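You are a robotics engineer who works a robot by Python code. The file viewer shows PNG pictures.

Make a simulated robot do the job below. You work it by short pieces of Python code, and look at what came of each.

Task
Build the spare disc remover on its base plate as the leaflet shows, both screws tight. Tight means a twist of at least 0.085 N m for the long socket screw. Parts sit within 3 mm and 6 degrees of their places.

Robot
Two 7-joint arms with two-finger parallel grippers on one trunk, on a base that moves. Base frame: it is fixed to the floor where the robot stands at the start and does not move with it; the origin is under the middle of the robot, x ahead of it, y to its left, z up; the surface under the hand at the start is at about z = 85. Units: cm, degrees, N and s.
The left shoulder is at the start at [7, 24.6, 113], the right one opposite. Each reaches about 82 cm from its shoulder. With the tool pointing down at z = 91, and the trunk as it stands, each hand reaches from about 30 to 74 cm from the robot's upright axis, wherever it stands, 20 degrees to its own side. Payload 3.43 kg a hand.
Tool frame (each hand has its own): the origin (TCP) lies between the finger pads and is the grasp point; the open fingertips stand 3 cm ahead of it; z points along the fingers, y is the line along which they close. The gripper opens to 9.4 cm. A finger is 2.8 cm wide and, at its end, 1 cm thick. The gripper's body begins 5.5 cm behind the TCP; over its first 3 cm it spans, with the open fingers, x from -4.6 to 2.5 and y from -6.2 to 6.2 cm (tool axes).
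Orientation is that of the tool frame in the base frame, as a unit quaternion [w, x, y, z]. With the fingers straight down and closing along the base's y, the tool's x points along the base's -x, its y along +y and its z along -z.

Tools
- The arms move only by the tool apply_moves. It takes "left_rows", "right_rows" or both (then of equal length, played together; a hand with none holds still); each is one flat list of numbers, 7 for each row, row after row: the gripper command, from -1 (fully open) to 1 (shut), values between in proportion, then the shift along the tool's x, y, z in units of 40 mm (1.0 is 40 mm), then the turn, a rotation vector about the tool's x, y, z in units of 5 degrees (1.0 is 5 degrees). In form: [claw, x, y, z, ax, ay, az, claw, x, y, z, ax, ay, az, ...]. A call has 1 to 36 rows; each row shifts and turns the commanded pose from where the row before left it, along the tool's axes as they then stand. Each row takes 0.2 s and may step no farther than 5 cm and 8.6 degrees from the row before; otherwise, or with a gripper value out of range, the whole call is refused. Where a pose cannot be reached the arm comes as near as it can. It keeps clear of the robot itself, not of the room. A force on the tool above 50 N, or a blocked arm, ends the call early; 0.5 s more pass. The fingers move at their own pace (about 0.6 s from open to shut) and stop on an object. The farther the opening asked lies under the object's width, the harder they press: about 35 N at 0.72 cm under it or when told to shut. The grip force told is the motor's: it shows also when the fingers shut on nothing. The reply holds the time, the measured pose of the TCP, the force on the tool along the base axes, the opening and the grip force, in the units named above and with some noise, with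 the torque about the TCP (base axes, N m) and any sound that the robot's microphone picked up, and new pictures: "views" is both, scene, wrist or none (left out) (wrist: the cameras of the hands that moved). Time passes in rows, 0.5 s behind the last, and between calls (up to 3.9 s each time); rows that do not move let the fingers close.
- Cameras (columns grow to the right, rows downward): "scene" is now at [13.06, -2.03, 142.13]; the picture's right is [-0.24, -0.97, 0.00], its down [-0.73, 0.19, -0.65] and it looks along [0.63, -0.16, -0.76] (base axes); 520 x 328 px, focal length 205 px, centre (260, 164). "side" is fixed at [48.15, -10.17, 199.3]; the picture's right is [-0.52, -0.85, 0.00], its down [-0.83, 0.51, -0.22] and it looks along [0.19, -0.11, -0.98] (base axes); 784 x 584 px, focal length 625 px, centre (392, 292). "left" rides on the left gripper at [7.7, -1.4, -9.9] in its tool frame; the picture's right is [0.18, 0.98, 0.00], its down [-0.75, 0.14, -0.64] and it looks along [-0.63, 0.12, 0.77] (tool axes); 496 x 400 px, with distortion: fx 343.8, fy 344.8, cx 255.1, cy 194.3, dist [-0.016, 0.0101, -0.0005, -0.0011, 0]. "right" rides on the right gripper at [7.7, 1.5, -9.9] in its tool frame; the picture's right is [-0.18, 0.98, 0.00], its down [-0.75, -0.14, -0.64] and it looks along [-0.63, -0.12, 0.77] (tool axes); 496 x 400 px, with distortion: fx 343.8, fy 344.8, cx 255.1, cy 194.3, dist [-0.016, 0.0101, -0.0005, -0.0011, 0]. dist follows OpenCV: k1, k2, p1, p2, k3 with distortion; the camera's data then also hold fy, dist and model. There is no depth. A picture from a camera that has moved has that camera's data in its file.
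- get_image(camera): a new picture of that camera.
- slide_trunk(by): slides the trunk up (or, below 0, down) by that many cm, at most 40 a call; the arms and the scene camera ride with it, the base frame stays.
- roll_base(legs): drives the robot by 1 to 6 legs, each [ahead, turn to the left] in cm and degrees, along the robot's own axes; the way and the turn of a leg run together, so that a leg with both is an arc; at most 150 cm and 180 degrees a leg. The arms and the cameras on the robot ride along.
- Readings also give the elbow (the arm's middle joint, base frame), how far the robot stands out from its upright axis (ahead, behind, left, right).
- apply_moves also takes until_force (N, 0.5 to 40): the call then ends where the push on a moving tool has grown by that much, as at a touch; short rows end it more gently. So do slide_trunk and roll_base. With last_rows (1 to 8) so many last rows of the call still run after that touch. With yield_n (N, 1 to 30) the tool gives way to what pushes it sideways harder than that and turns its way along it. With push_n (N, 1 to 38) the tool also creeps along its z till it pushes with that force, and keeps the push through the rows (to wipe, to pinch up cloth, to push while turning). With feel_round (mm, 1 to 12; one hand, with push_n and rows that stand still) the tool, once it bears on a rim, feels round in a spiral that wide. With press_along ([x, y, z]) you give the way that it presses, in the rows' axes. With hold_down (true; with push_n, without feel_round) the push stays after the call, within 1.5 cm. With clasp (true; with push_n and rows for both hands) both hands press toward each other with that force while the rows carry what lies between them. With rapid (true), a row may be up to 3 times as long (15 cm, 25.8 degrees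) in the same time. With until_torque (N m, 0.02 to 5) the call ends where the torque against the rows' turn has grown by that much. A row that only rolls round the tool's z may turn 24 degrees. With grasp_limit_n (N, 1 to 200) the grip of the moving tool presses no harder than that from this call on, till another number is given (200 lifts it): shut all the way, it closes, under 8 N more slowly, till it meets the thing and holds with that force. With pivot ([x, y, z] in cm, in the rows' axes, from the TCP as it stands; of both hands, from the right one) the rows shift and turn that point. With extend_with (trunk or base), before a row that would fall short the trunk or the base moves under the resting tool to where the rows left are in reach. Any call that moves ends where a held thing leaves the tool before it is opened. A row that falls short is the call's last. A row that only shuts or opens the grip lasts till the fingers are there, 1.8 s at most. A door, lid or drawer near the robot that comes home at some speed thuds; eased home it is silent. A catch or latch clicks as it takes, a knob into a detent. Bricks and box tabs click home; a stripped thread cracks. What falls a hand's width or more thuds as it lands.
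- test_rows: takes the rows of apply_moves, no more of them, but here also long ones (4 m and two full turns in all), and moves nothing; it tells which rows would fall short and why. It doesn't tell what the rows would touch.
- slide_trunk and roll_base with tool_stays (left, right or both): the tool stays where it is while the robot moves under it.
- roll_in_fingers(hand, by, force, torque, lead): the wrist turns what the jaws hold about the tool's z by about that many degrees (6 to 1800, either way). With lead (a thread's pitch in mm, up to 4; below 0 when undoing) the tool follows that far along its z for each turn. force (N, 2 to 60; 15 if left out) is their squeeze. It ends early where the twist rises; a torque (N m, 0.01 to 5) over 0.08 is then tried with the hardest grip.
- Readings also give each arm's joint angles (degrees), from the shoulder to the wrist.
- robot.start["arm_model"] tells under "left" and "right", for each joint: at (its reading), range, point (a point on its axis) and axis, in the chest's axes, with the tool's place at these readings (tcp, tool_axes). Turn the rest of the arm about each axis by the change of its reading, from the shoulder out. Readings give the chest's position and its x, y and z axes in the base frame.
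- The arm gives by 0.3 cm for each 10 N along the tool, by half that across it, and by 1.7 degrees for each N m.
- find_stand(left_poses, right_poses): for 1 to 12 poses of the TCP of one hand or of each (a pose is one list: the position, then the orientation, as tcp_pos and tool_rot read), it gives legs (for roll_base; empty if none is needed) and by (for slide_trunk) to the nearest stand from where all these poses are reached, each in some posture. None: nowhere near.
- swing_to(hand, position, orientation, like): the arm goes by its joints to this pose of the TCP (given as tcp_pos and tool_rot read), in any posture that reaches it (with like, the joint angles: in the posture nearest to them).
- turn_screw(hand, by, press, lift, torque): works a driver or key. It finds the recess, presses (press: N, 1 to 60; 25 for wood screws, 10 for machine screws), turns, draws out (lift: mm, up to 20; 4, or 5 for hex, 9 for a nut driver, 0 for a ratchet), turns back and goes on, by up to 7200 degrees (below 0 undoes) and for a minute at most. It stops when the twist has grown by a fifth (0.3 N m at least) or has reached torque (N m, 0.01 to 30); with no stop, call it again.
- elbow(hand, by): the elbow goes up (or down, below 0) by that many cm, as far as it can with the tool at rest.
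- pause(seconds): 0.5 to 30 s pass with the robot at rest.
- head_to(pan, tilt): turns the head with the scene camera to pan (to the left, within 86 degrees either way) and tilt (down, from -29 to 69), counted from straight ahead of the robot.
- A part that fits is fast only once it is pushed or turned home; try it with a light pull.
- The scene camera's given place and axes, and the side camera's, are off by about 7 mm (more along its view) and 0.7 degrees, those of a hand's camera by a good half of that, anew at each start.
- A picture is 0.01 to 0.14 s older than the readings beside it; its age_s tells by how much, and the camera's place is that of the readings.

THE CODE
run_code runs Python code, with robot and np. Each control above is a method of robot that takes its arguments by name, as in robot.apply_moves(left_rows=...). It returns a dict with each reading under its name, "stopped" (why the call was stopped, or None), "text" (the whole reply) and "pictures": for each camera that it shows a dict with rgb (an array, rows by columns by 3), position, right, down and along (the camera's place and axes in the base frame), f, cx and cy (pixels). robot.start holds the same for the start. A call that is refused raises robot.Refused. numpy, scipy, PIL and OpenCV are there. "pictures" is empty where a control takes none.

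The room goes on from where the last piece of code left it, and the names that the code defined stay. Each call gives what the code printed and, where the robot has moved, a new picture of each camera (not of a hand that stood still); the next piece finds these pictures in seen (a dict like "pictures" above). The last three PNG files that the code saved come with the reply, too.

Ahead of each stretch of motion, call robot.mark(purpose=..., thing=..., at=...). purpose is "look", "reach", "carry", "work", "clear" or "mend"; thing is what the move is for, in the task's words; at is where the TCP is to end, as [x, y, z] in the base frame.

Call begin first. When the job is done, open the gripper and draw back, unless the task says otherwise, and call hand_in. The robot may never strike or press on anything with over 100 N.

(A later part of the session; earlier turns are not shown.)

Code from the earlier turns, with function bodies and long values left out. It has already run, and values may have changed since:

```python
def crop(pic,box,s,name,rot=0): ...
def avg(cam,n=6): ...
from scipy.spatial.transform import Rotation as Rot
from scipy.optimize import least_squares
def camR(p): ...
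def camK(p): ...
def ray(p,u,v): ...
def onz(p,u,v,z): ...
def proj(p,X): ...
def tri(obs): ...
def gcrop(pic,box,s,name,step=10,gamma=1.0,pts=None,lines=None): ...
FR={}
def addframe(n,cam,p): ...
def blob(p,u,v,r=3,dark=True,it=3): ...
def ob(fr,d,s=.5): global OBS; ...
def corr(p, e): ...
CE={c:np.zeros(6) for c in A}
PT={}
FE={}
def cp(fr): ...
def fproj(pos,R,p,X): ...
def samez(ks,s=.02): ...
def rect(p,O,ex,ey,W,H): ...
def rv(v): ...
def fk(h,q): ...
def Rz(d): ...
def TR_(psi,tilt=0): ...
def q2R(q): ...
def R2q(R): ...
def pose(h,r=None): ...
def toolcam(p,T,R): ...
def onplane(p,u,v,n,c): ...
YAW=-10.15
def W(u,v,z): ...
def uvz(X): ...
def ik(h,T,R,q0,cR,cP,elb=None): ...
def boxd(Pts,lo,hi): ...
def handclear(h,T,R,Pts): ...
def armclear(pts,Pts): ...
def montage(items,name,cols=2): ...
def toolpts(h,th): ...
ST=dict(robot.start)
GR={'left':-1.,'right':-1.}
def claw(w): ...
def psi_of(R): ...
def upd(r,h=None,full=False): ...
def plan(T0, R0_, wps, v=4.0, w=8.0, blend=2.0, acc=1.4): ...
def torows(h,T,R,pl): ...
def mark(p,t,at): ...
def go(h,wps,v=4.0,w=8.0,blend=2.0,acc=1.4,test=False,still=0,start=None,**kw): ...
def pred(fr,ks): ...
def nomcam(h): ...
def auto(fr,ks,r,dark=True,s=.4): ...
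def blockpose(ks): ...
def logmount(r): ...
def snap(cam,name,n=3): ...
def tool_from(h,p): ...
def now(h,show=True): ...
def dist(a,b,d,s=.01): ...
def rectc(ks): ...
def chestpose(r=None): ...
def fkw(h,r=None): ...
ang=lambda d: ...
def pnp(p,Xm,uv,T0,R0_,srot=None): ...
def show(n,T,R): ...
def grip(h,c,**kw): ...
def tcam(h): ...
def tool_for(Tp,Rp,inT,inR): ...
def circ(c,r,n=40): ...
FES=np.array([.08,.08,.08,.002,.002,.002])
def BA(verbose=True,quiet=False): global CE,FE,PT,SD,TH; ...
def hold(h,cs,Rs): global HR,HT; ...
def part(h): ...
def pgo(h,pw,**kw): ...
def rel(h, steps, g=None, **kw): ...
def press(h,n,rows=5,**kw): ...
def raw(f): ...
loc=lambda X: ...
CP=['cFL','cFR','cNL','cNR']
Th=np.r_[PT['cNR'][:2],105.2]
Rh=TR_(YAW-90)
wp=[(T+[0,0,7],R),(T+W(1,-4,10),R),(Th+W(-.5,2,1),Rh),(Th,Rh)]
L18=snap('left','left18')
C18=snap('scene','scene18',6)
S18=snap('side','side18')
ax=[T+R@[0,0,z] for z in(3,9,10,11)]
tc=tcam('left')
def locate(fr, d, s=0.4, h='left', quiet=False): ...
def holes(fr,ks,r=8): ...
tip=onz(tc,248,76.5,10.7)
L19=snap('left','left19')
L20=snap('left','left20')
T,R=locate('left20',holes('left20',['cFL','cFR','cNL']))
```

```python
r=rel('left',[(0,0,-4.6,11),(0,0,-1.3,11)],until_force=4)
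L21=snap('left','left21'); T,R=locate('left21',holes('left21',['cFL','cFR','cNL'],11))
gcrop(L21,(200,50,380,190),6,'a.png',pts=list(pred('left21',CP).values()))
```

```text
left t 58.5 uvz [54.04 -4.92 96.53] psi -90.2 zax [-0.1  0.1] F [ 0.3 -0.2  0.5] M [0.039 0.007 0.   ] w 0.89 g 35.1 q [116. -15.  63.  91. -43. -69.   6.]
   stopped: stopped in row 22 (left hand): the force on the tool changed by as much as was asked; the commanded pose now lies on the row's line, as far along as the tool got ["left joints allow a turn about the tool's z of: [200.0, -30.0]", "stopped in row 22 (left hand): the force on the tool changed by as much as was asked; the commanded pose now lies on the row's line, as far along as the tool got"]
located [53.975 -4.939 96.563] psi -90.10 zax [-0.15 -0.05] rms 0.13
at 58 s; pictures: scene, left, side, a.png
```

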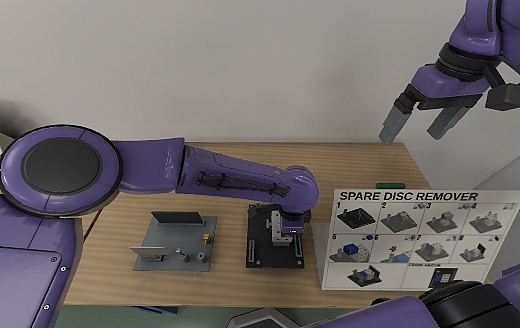

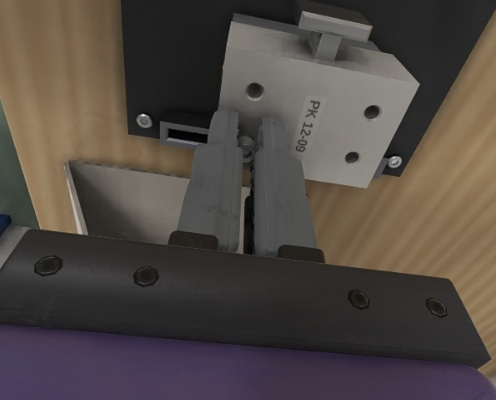

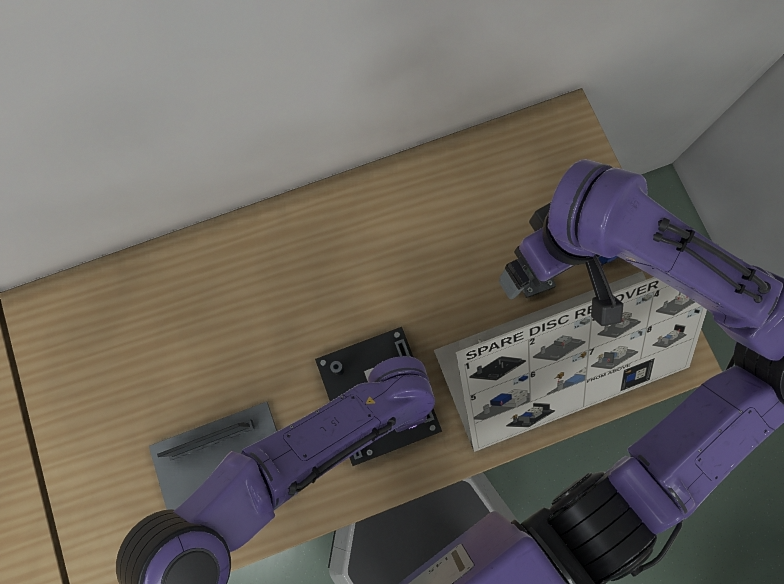

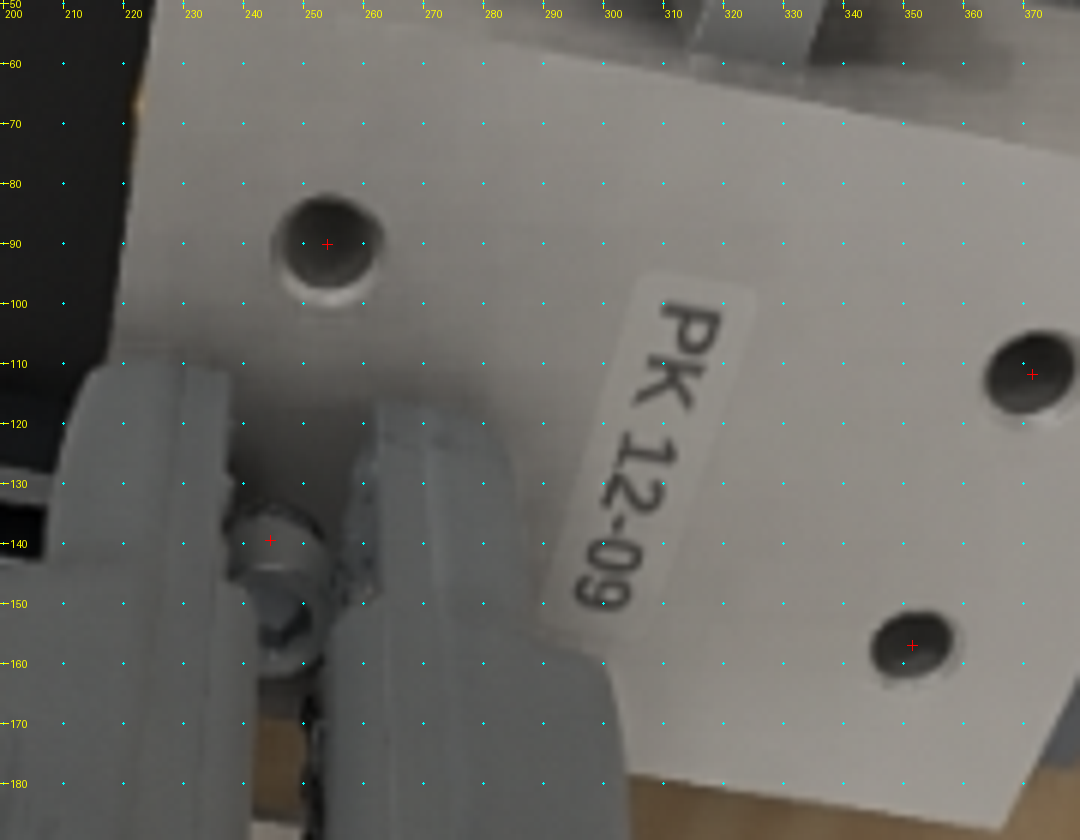

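```python
LF=np.array([W(41.3+(56.4-41.3)*a,v,85.4+26.4*a) for a in np.linspace(0,1,61) for v in np.linspace(-56.3,-14.05,43)])
print([(a,round(handclear('left',T,R@rv([0,0,np.radians(a)]),LF),1)) for a in range(-120,181,30)])
mark('work','long socket screw',T)
r=upd(robot.roll_in_fingers(hand='left',by=115,force=15,lead=0.3),'left')
L22=snap('left','left22'); now('left')
gcrop(L22,(200,70,330,190),8,'a.png',pts=list(pred('left22',CP).values()))
```

```text
[(-120, np.float64(2.5)), (-90, np.float64(2.9)), (-60, np.float64(1.5)), (-30, np.float64(2.0)), (0, np.float64(4.5)), (30, np.float64(2.9)), (60, np.float64(1.5)), (90, np.float64(2.9)), (120, np.float64(2.5)), (150, np.float64(1.7)), (180, np.float64(0.0))]
left t 63.7 uvz [54.18 -4.92 96.53] psi 155.0 zax [-0.1  0.2] F [ 0.4 -0.  -0.3] M [-0.023  0.016 -0.01 ] w 1.63 g 0.0 q [ 111.  -14.   66.   91.  -46.  -74. -105.]
   stopped: None ['fingers rolled: 115.0', 'strokes: 2']
now left [54.09 -4.95 96.41] psi 154.96 zax [0.02 0.34]
at 64 s; pictures: scene, left, side, a.png
```

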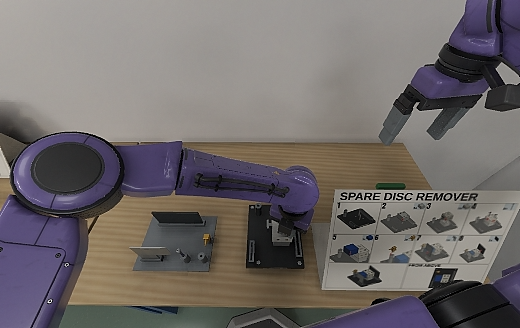

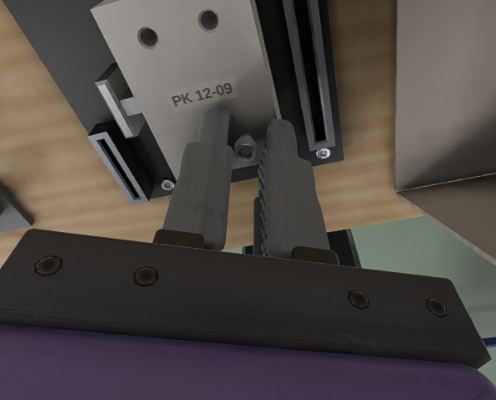

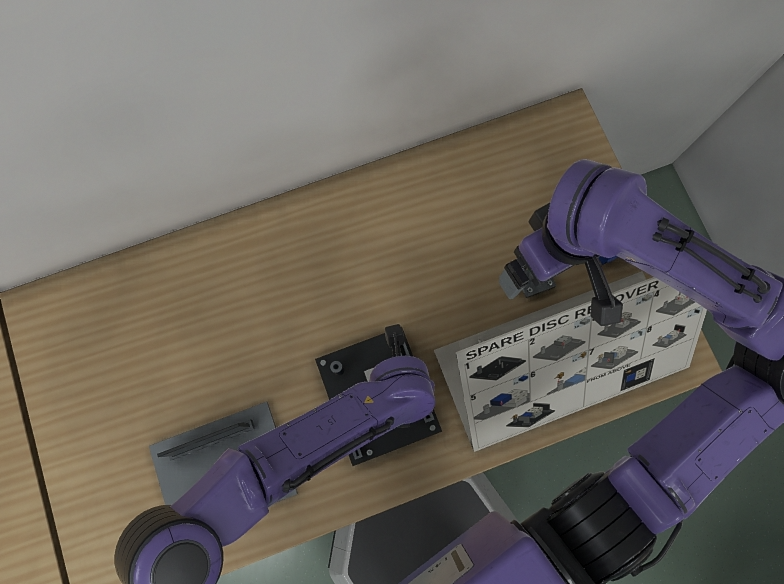

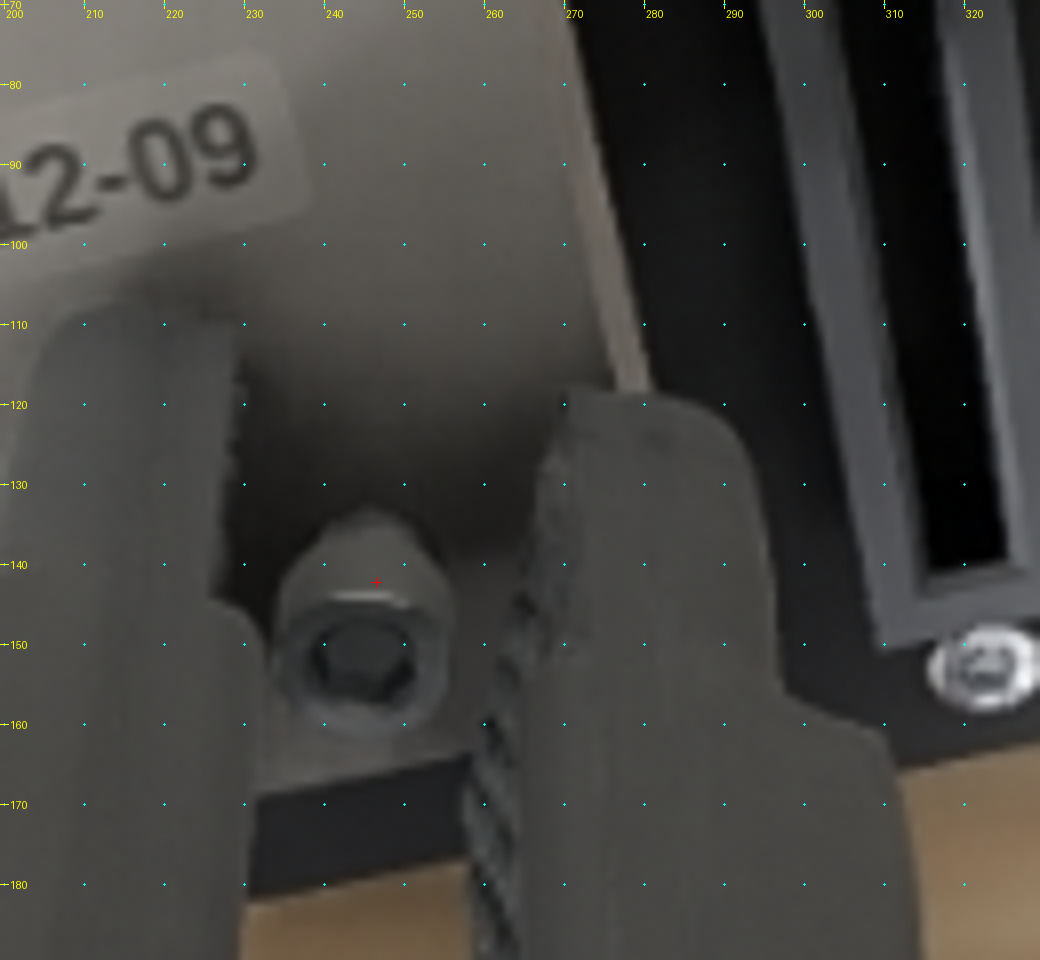

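```python
T,R=locate('left22',holes('left22',['cFL','cFR'],13)|{'sNR':(323,153)})
def headz(fr,u,v,k):
    o,d=ray(cp(fr),u,v); s=(PT[k][:2]-o[:2])@d[:2]/(d[:2]@d[:2]); X=o+s*d; return np.round(uvz(X-PT[k]),3)
print(headz('left21',244.5,152.8,'cNR'),headz('left22',244.7,152.5,'cNR'))
def roll_of(R): return (-(psi_of(R)-YAW+90)+180)%360-180
def stroke(a0,a1,shift=(0,0,0),tq=.06,lim=15,first_open=True):
    R=pose('left')[1]; a=roll_of(R); op=claw(1.8); rows=[]
    if GR['left']>op+.02: rows+=[op,0,0,0,0,0,0]
    if np.abs(shift).max()>0: rows+=[op]+list(R.T@W(*shift)/4)+[0,0,-1.2]; a-=6
    n=int(np.ceil(abs(a0-a)/23.5)); rows+=[op,0,0,0,0,0,(a0-a)/n/5]*n+[1,0,0,0,0,0,0]
    rows=[float(x) for x in rows]
    tx=robot.test_rows(left_rows=rows)['text']; assert 'fall short' not in tx,tx
    upd(robot.apply_moves(left_rows=rows,grasp_limit_n=lim,views='none'),'left'); GR['left']=1
    n=int(np.ceil((a1-a0)/23.5))
    return upd(robot.apply_moves(left_rows=[1,0,0,0,0,0,(a1-a0)/n/5]*n,until_torque=tq,views='none'),'left')
GR['left']=claw(1.63)
r=stroke(-110,115,shift=(-.05,-.03,0))
L23=snap('left','left23'); now('left')
gcrop(L23,(170,70,330,230),6,'a.png',pts=list(pred('left23',CP).values()),gamma=.7)
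```

```text
Traceback (most recent call last):
  File "code47", line 2, in <module>
    T,R=locate('left22',holes('left22',['cFL','cFR'],13)|{'sNR':(323,153)})
                        ~~~~~^^^^^^^^^^^^^^^^^^^^^^^^^^^
  File "code43", line 13, in holes
    def holes(fr,ks,r=8): return {k:np.array(blob(FR[fr][1],*uv,r,True,6))+[0,.4] for k,uv in pred(fr,ks).items()}
                                             ~~~~^^^^^^^^^^^^^^^^^^^^^^^^
  File "code6", line 10, in blob
    d=np.hypot(xx-u,yy-v); bg=np.median(a[(d>r)&(d<=r*1.5)])
                                        ~^^^^^^^^^^^^^^^^^^
IndexError: boolean index did not match indexed array along axis 0; size of axis is 0 but size of corresponding boolean axis is 43
at 64 s; pictures: none, as the robot has not moved
```

```python
def blob(p,u,v,r=3,dark=True,it=3):
    g=np.pad((p['f32'] if 'f32' in p else p['rgb'].astype(float)).mean(2),40,mode='edge'); u+=40; v+=40
    for _ in range(it):
        R=int(np.ceil(r*1.5))+1; iu,iv=int(round(u)),int(round(v))
        yy,xx=np.mgrid[iv-R:iv+R+1,iu-R:iu+R+1]; a=g[iv-R:iv+R+1,iu-R:iu+R+1]
        d=np.hypot(xx-u,yy-v); bg=np.median(a[(d>r)&(d<=r*1.5)])
        w=(bg-a) if dark else (a-bg); w=w*(d<=r); w=np.clip(w-.25*w.max(),0,.5*w.max())
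        u,v=(w*xx).sum()/w.sum(),(w*yy).sum()/w.sum()
    return float(u)-40,float(v)-40
T,R=locate('left22',holes('left22',['cFL','cFR'],13)|{'sNR':(323,153)})
def headz(fr,u,v,k):
    o,d=ray(cp(fr),u,v); s=(PT[k][:2]-o[:2])@d[:2]/(d[:2]@d[:2]); X=o+s*d; return np.round(uvz(X-PT[k]),3)
print(headz('left21',244.5,152.8,'cNR'),headz('left22',244.7,152.5,'cNR'))
def roll_of(R): return (-(psi_of(R)-YAW+90)+180)%360-180
def stroke(a0,a1,shift=(0,0,0),tq=.06,lim=15):
    R=pose('left')[1]; a=roll_of(R); op=claw(1.8); rows=[]
    if GR['left']>op+.05: rows+=[op,0,0,0,0,0,0]
    if np.abs(shift).max()>0: rows+=[op]+list(R.T@W(*shift)/4)+[0,0,-1.2]; a-=6
    n=int(np.ceil(abs(a0-a)/23.5)); rows+=[op,0,0,0,0,0,(a0-a)/n/5]*n+[1,0,0,0,0,0,0]
    rows=[float(x) for x in rows]
    tx=robot.test_rows(left_rows=rows)['text']; assert 'fall short' not in tx,tx
    upd(robot.apply_moves(left_rows=rows,grasp_limit_n=lim,views='none'),'left'); GR['left']=1
    n=int(np.ceil((a1-a0)/23.5))
    return upd(robot.apply_moves(left_rows=[1,0,0,0,0,0,(a1-a0)/n/5]*n,until_torque=tq,views='none'),'left')
GR['left']=claw(1.63)
d=uvz(PT['cNR']-T); print(d)
r=stroke(-110,115,shift=(d[0]*.7,d[1]*.7,0))
L23=snap('left','left23'); now('left')
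gcrop(L23,(170,70,330,230),6,'a.png',pts=list(pred('left23',CP).values()),gamma=.7)
```

```text
located [54.014 -4.97  96.487] psi 155.05 zax [-0.02  0.3 ] rms 0.16
[0.023 0.003 1.099] [0.006 0.019 1.019]
[-0.046 -0.02  -3.201]
left t 67.0 uvz [54.02 -4.92 96.54] psi 20.2 zax [-0.1  0.2] F [-0.2 -0.4  0.6] M [ 0.015 -0.028 -0.01 ] w 0.89 g 21.7 q [120. -18.  60.  91. -38. -65. 112.]
   stopped: None ["left joints allow a turn about the tool's z of: [320.0, -10.0]"]
left t 70.3 uvz [53.99 -4.91 96.52] psi 155.1 zax [-0.2 -0.1] F [-0.2 -0.2 -2.4] M [ 0.055 -0.021 -0.01 ] w 0.85 g 20.5 q [  83.   -6.   87.   91.  -64. -106.  -88.]
   stopped: None ["left joints allow a turn about the tool's z of: [90.0, -240.0]"]
now left [53.9  -4.91 96.38] psi 155.17 zax [-0.29  0.03]
at 70 s; pictures: scene, left, side, a.png
```

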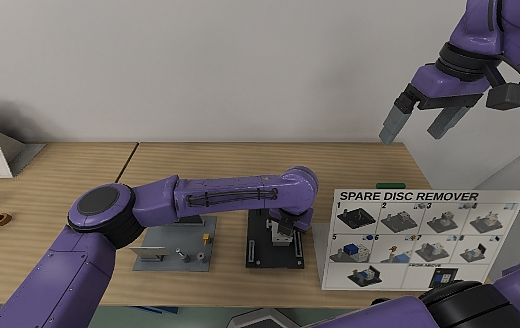

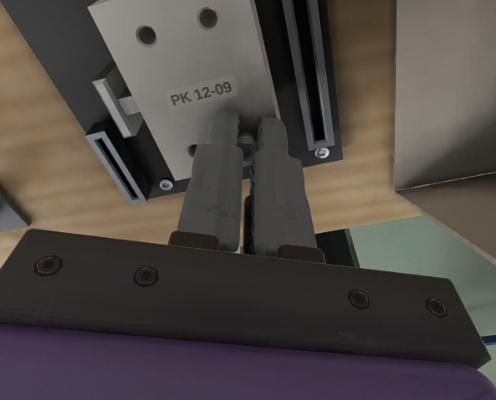

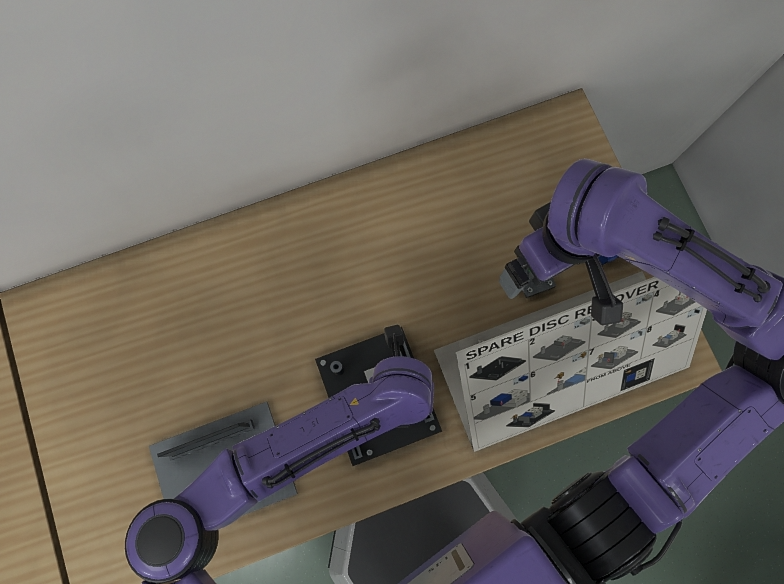

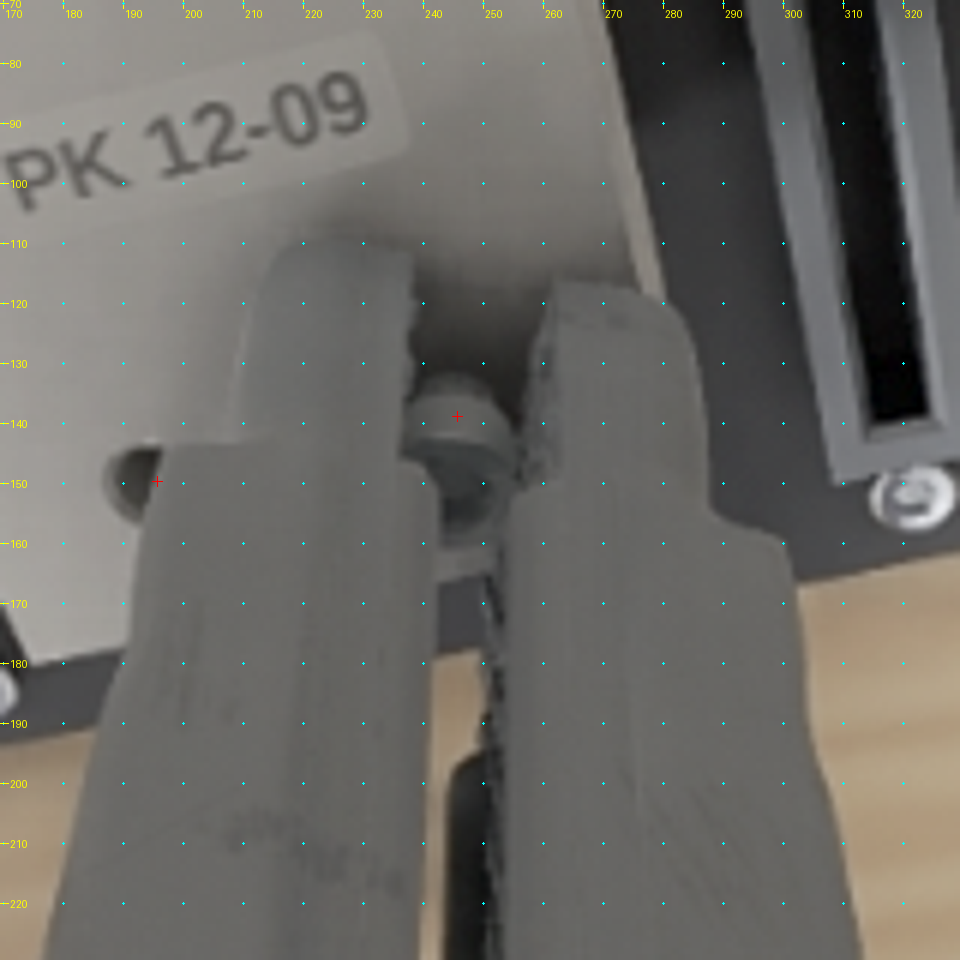

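```python
print(uvz(ST['left_elbow']))
for i in range(4):
    r=stroke(-105,115,shift=(0,0,-.04) if i==0 else (0,0,0))
    print('elbow',uvz(ST['left_elbow']))
    if r['stopped'] or ST['left_elbow'][2]<110: break
L24=snap('left','left24'); now('left')
gcrop(L24,(170,70,330,230),6,'a.png',pts=list(pred('left24',CP).values()),gamma=.7)
```

```text
[ 46.895  27.799 117.2  ]
left t 74.8 uvz [54.   -4.94 96.57] psi 15.1 zax [-0.1  0.2] F [-0.9  1.3  1.8] M [ 0.031 -0.005  0.01 ] w 0.9 g 15.5 q [119. -17.  61.  91. -38. -66. 108.]
   stopped: None ["left joints allow a turn about the tool's z of: [310.0, -20.0]"]
left t 77.4 uvz [54.03 -4.94 96.52] psi 154.9 zax [0. 0.] F [-1.   1.5 -0.1] M [0.047 0.019 0.01 ] w 0.9 g 15.3 q [  83.   -6.   87.   91.  -64. -106.  -89.]
   stopped: None ["left joints allow a turn about the tool's z of: [90.0, -240.0]"]
elbow [ 46.854  28.026 117.35 ]
left t 81.0 uvz [53.97 -4.95 96.53] psi 15.1 zax [-0.2  0.4] F [-0.3 -1.7  0.1] M [0.008 0.012 0.   ] w 0.94 g 18.6 q [119. -17.  61.  91. -39. -66. 109.]
   stopped: None ["left joints allow a turn about the tool's z of: [310.0, -20.0]"]
left t 83.5 uvz [54.16 -4.92 96.56] psi 154.8 zax [0.3 0.3] F [ 4.3 -1.4  0.3] M [-0.018 -0.125  0.   ] w 0.94 g 18.9 q [  82.   -6.   87.   91.  -64. -107.  -88.]
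   stopped: None ["left joints allow a turn about the tool's z of: [90.0, -240.0]"]
elbow [ 47.009  27.901 117.4  ]
left t 86.8 uvz [54.13 -4.9  96.61] psi 15.4 zax [-0.1  0.2] F [0.6 0.7 1.1] M [0.018 0.013 0.   ] w 0.85 g 16.0 q [118. -17.  62.  91. -40. -67. 110.]
   stopped: None ["left joints allow a turn about the tool's z of: [310.0, -20.0]"]
left t 89.4 uvz [54.1  -4.9  96.56] psi 155.2 zax [0.3 0.2] F [3.4 0.7 0.7] M [-0.017 -0.074  0.   ] w 0.87 g 16.0 q [  82.   -6.   87.   91.  -64. -107.  -88.]
   stopped: None ["left joints allow a turn about the tool's z of: [90.0, -240.0]"]
elbow [ 46.915  27.803 116.93 ]
left t 93.1 uvz [53.95 -5.01 96.48] psi 15.2 zax [-0.3  0.2] F [2.2 0.1 0.3] M [-0.058 -0.071  0.01 ] w 0.89 g 20.2 q [118. -17.  61.  91. -40. -67. 110.]
   stopped: None ["left joints allow a turn about the tool's z of: [310.0, -20.0]"]
left t 95.8 uvz [54.   -5.   96.43] psi 154.9 zax [ 0.2 -0. ] F [ 0.2 -2.4 -0.4] M [-0.057 -0.02  -0.02 ] w 0.89 g 20.3 q [  82.   -6.   87.   91.  -64. -107.  -88.]
   stopped: None ["left joints allow a turn about the tool's z of: [90.0, -250.0]"]
elbow [ 46.606  27.94  116.84 ]
now left [53.94 -4.88 96.46] psi 154.82 zax [0.07 0.19]
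at 96 s; pictures: scene, side, a.png
```

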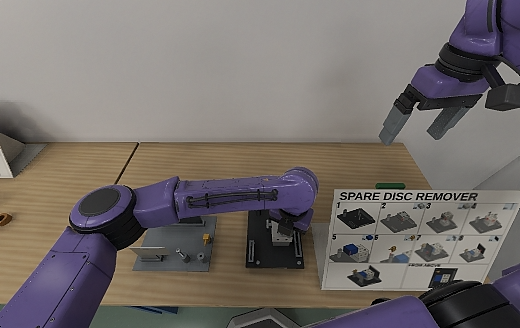

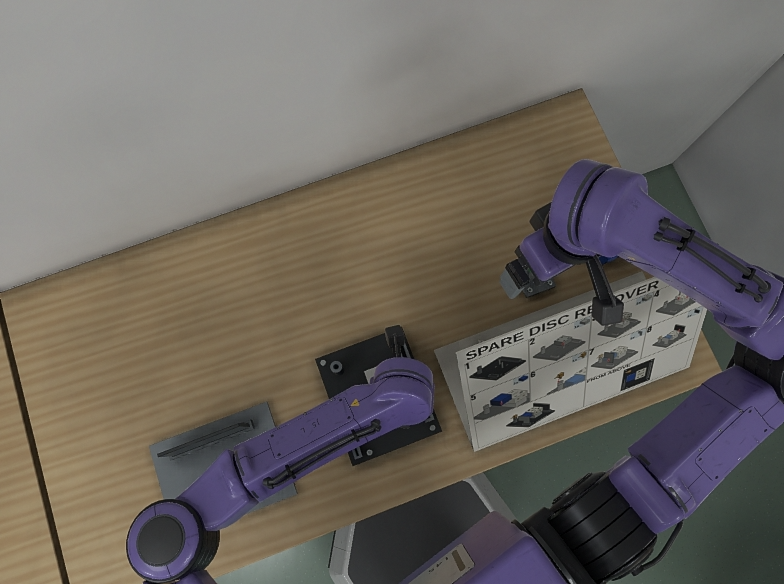

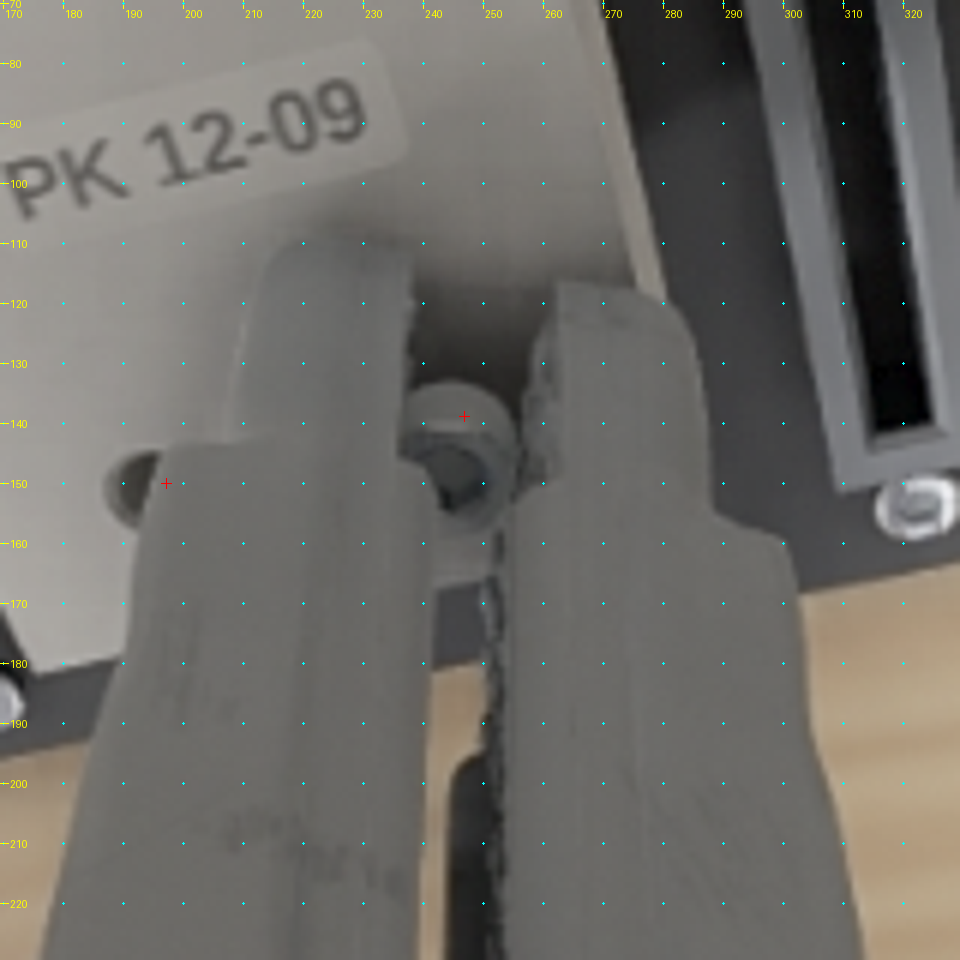

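```python
T,R=locate('left24',holes('left24',['cFL','cFR'],13)|{'sNR':(322.3,154.3)})
print(headz('left24',244.7,149.2,'cNR'))
ref=np.array([54.0,-4.94,96.47])
for i in range(2):
    d=ref-uvz(pose('left')[0]); r=stroke(-105,115,shift=tuple(d*.6))
    if r['stopped']: break
L25=snap('left','left25'); now('left')
gcrop(L25,(170,70,330,230),6,'a.png',pts=list(pred('left25',CP).values()),gamma=.7)
```

```text
located [53.973 -4.996 96.409] psi 154.98 zax [0.2 0.1] rms 0.36
[-0.005 -0.016  0.711]
left t 99.5 uvz [53.97 -5.01 96.48] psi 15.4 zax [-0.2  0.4] F [ 0.4 -2.2  0.9] M [-0.041  0.003 -0.05 ] w 0.94 g 19.5 q [118. -17.  62.  91. -40. -67. 110.]
   stopped: None ["left joints allow a turn about the tool's z of: [310.0, -30.0]"]
left t 102.1 uvz [54.02 -5.05 96.54] psi 154.9 zax [0.2 0.1] F [ 2.4 -0.6  0.9] M [-0.052 -0.05   0.01 ] w 0.88 g 18.6 q [  81.   -6.   88.   91.  -65. -108.  -88.]
   stopped: None ["left joints allow a turn about the tool's z of: [90.0, -250.0]"]
left t 105.8 uvz [53.98 -4.92 96.45] psi 15.3 zax [-0.2  0.2] F [-0.7  0.3  0.8] M [-0.025  0.026  0.03 ] w 0.88 g 18.8 q [117. -16.  62.  91. -41. -68. 110.]
   stopped: None ["left joints allow a turn about the tool's z of: [310.0, -30.0]"]
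left t 108.8 uvz [53.94 -4.93 96.46] psi 155.0 zax [0.  0.2] F [-1.  -5.  -1.4] M [-0.109  0.041  0.   ] w 0.88 g 19.8 q [  81.   -6.   88.   91.  -64. -108.  -88.]
   stopped: None ["left joints allow a turn about the tool's z of: [90.0, -250.0]"]
now left [53.87 -4.92 96.42] psi 154.90 zax [0.05 0.27]
at 109 s; pictures: scene, side, a.png
```

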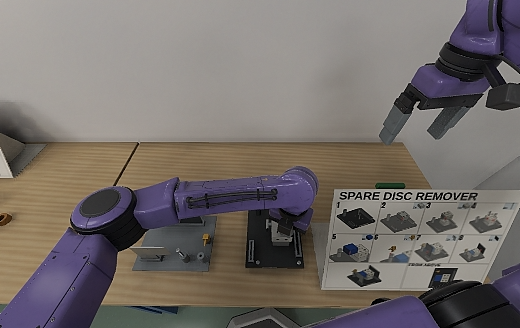

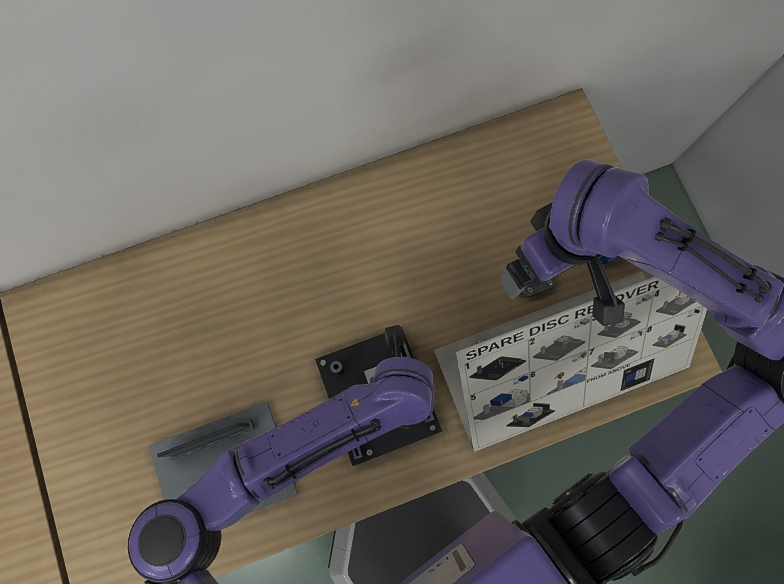

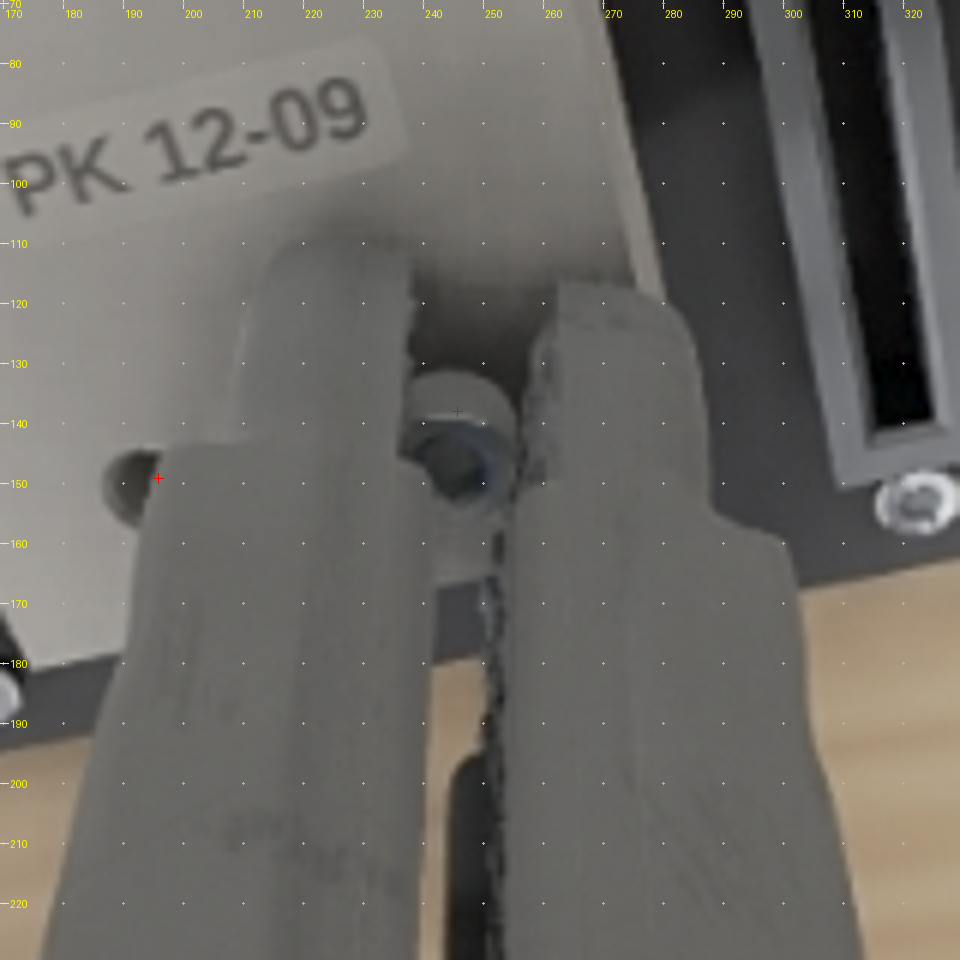

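```python
T,R=locate('left25',holes('left25',['cFL','cFR'],13)|{'sNR':(322.5,153.2)})
print(headz('left25',244.7,147.2,'cNR'))
r=stroke(-105,115,shift=(0,-.06,0))
L26=snap('left','left26'); now('left')
gcrop(L26,(170,70,330,230),6,'a.png',pts=list(pred('left26',CP).values()),gamma=.7)
```

```text
located [53.956 -4.986 96.443] psi 155.03 zax [0.11 0.2 ] rms 0.22
[-0.002 -0.006  0.622]
left t 113.2 uvz [53.99 -5.   96.51] psi 15.1 zax [-0.3  0.3] F [0.3 0.8 1.1] M [ 0.03   0.005 -0.03 ] w 0.9 g 20.3 q [117. -16.  62.  91. -41. -68. 110.]
   stopped: None ["left joints allow a turn about the tool's z of: [310.0, -30.0]"]
left t 115.9 uvz [54.04 -5.02 96.56] psi 163.0 zax [0.  0.2] F [-1.1  0.7  0. ] M [ 0.014  0.033 -0.01 ] w 0.87 g 18.1 q [  83.   -7.   87.   91.  -63. -107.  -80.]
   stopped: stopped in row 10 (left hand): the torque grew by the amount asked; the commanded pose is now the measured one ["left joints allow a turn about the tool's z of: [100.0, -240.0]", 'stopped in row 10 (left hand): the torque grew by the amount asked; the commanded pose is now the measured one']
now left [54.14 -4.83 96.55] psi 163.02 zax [0.02 0.35]
at 116 s; pictures: scene, left, side, a.png
```

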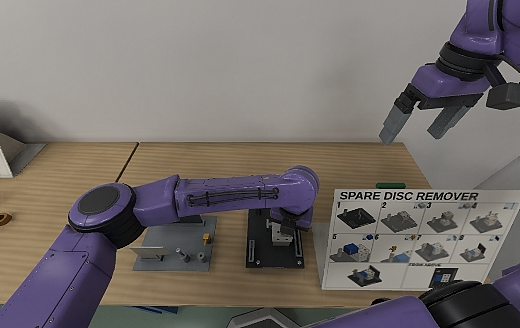

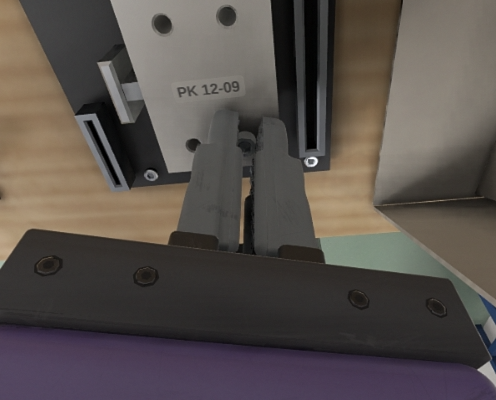

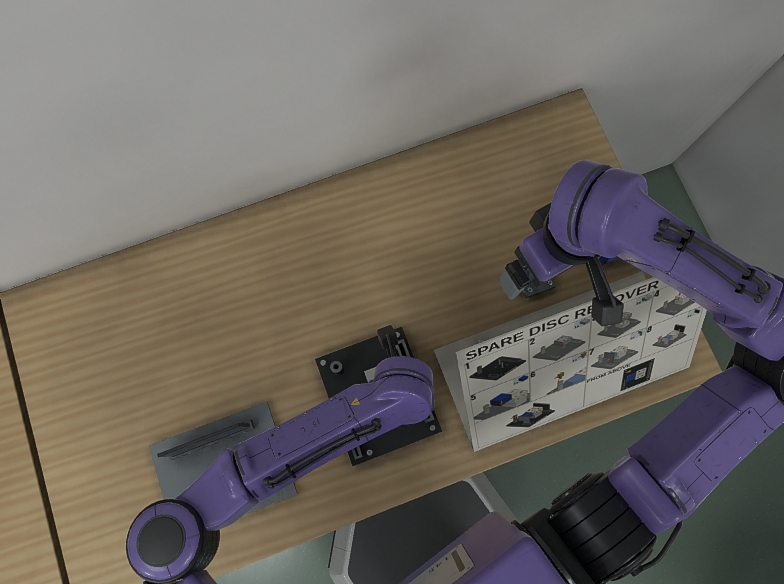

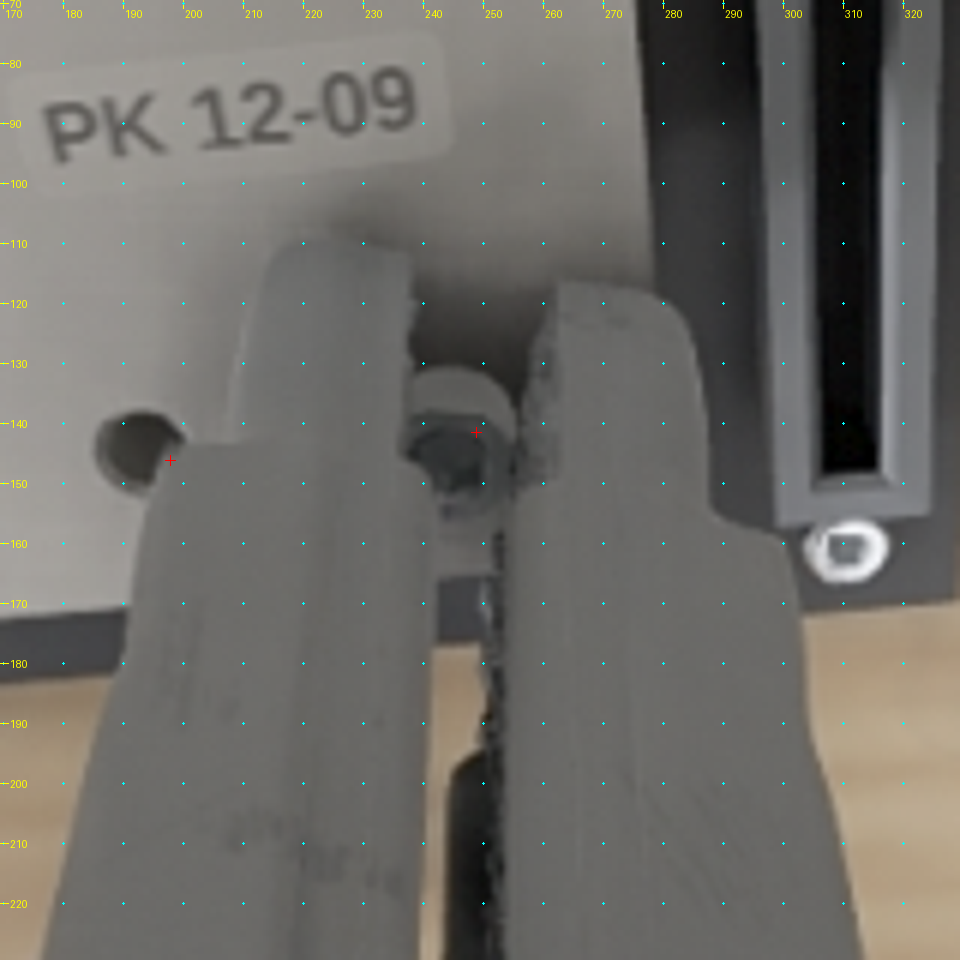

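```python
def regrip(a0,shift=(0,0,0),lim=200):
    R=pose('left')[1]; a=roll_of(R); op=claw(1.8); rows=[op,0,0,0,0,0,0]
    rows+=[op]+list(R.T@W(*shift)/4)+[0,0,-1.2]; a-=6
    n=int(np.ceil(abs(a0-a)/23.5)); rows+=[op,0,0,0,0,0,(a0-a)/n/5]*n+[1,0,0,0,0,0,0]
    GR['left']=1
    return upd(robot.apply_moves(left_rows=[float(x) for x in rows],grasp_limit_n=lim,views='none'),'left')
def twist(deg,n,tq):
    return upd(robot.apply_moves(left_rows=[1,0,0,0,0,0,deg/n/5]*n,until_torque=tq,views='none'),'left')
r=regrip(-30,(-.02,.03,-.1))
Pa=avg('left',4)
r=twist(24,8,.2)
Pb=avg('left',4)
montage([(q,(225,122,265,165),14,dict(gamma=.55)) for q in(Pa,Pb)],'a.png')
```

```text
left t 119.2 uvz [53.99 -4.99 96.46] psi -59.3 zax [-0.1  0.6] F [ 1.8 -0.3  0.2] M [ 0.063 -0.07   0.05 ] w 0.84 g 35.5 q [104. -11.  71.  91. -52. -82.  46.]
   stopped: None ["left joints allow a turn about the tool's z of: [240.0, -100.0]"]
left t 121.6 uvz [53.99 -5.03 96.48] psi -83.3 zax [0.1 0.2] F [-0.2  0.3  0. ] M [0.038 0.017 0.05 ] w 0.85 g 34.8 q [100.  -9.  74.  91. -55. -87.  25.]
   stopped: None ["left joints allow a turn about the tool's z of: [210.0, -130.0]"]
at 122 s; pictures: scene, left, side, a.png
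```

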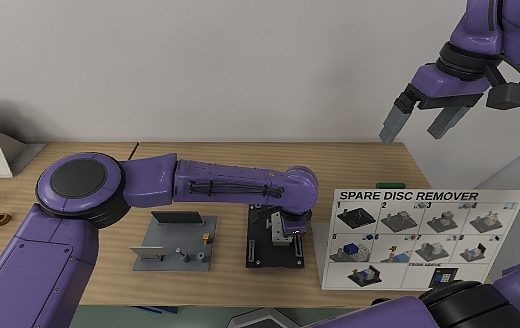

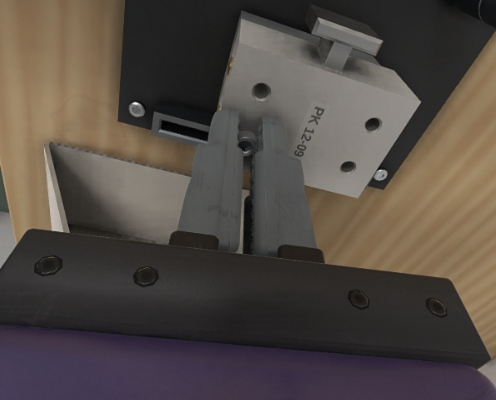

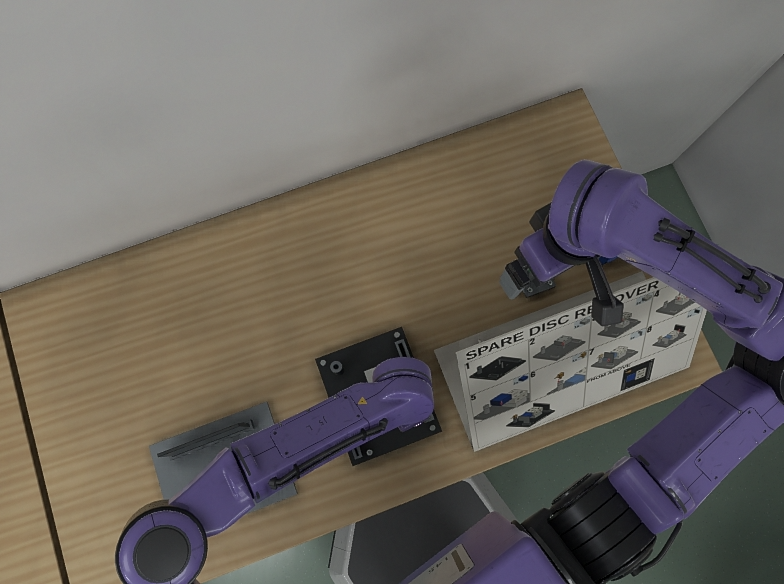

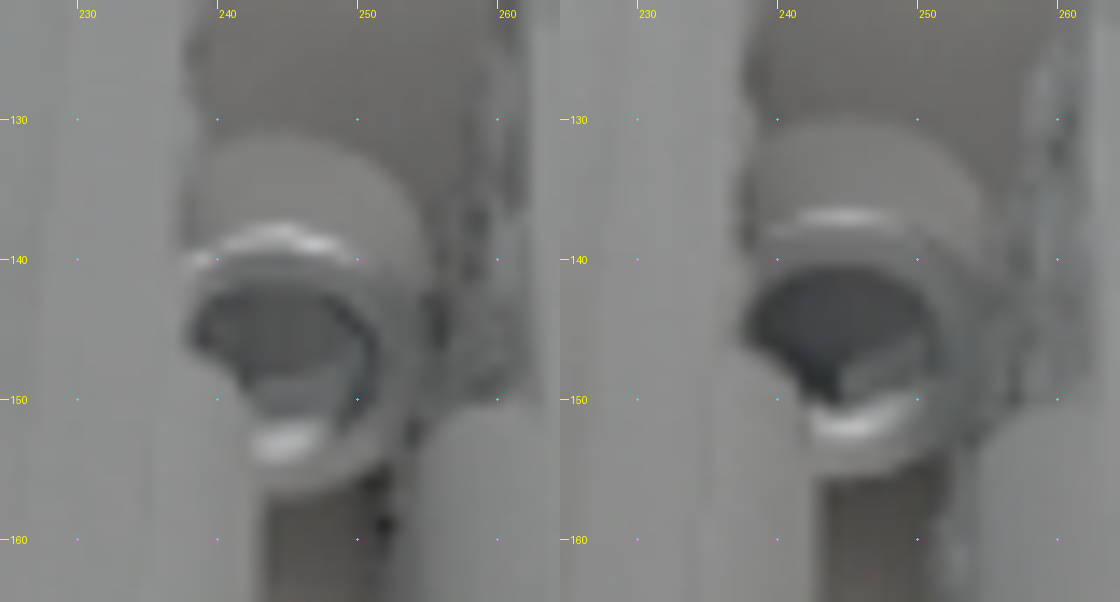

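```python
mark('clear','long socket screw',pose('left')[0]+[0,0,4])
r=grip('left',claw(2.4))
def both(h,show=True):
    T,R=now(h,False); T2,R2=pose(h); T=(T+T2)/2; R=R@rv(Rot.from_matrix(R.T@R2).as_rotvec()/2)
    if show: print('pose',h,np.round(uvz(T),2),'psi %.2f'%(psi_of(R)-YAW),'zax',np.round(np.degrees(uvz(R[:,2])[:2]),2))
    return T,R
T,R=both('left'); Rg=TR_(YAW-90); Tg=PT['scL']+[0,0,2.2]
wp=[(T+[0,0,3],R),(T+W(-1,5,5),Rg),(Tg+W(.5,-3,4.6),Rg),(Tg+[0,0,2.4],Rg)]
mark('reach','long socket screw',Tg)
r=go('left',wp,start=(T,R),v=3.5,acc=.8,blend=1.8,still=1)
both('left')
L27=snap('left','left27'); gcrop(L27,(170,20,380,230),5,'a.png',gamma=.8,pts=pred('left27',['scL','gyR','tNR','nz']).values())
```

```text
left t 122.2 uvz [53.97 -4.98 96.43] psi -83.8 zax [0.1 0.2] F [0.4 0.7 3.4] M [-0.035  0.024  0.04 ] w 2.35 g 0.1 q [100.  -9.  74.  91. -55. -87.  24.]
   stopped: None ["left joints allow a turn about the tool's z of: [210.0, -130.0]"]
pose left [53.95 -4.98 96.39] psi -83.80 zax [0.12 0.21]
left t 125.7 uvz [48.52 24.07 98.78] psi -89.7 zax [0.1 0.1] F [ 0.   0.4 -0.1] M [ 0.013 -0.018  0.04 ] w 2.35 g 0.1 q [104.  53.  70. 133. -62. -93.   2.]
   stopped: None ["left joints allow a turn about the tool's z of: [180.0, -270.0]"]
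pose left [48.57 24.05 98.73] psi -89.64 zax [0.02 0.06]
at 126 s; pictures: scene, left, side, a.png
```

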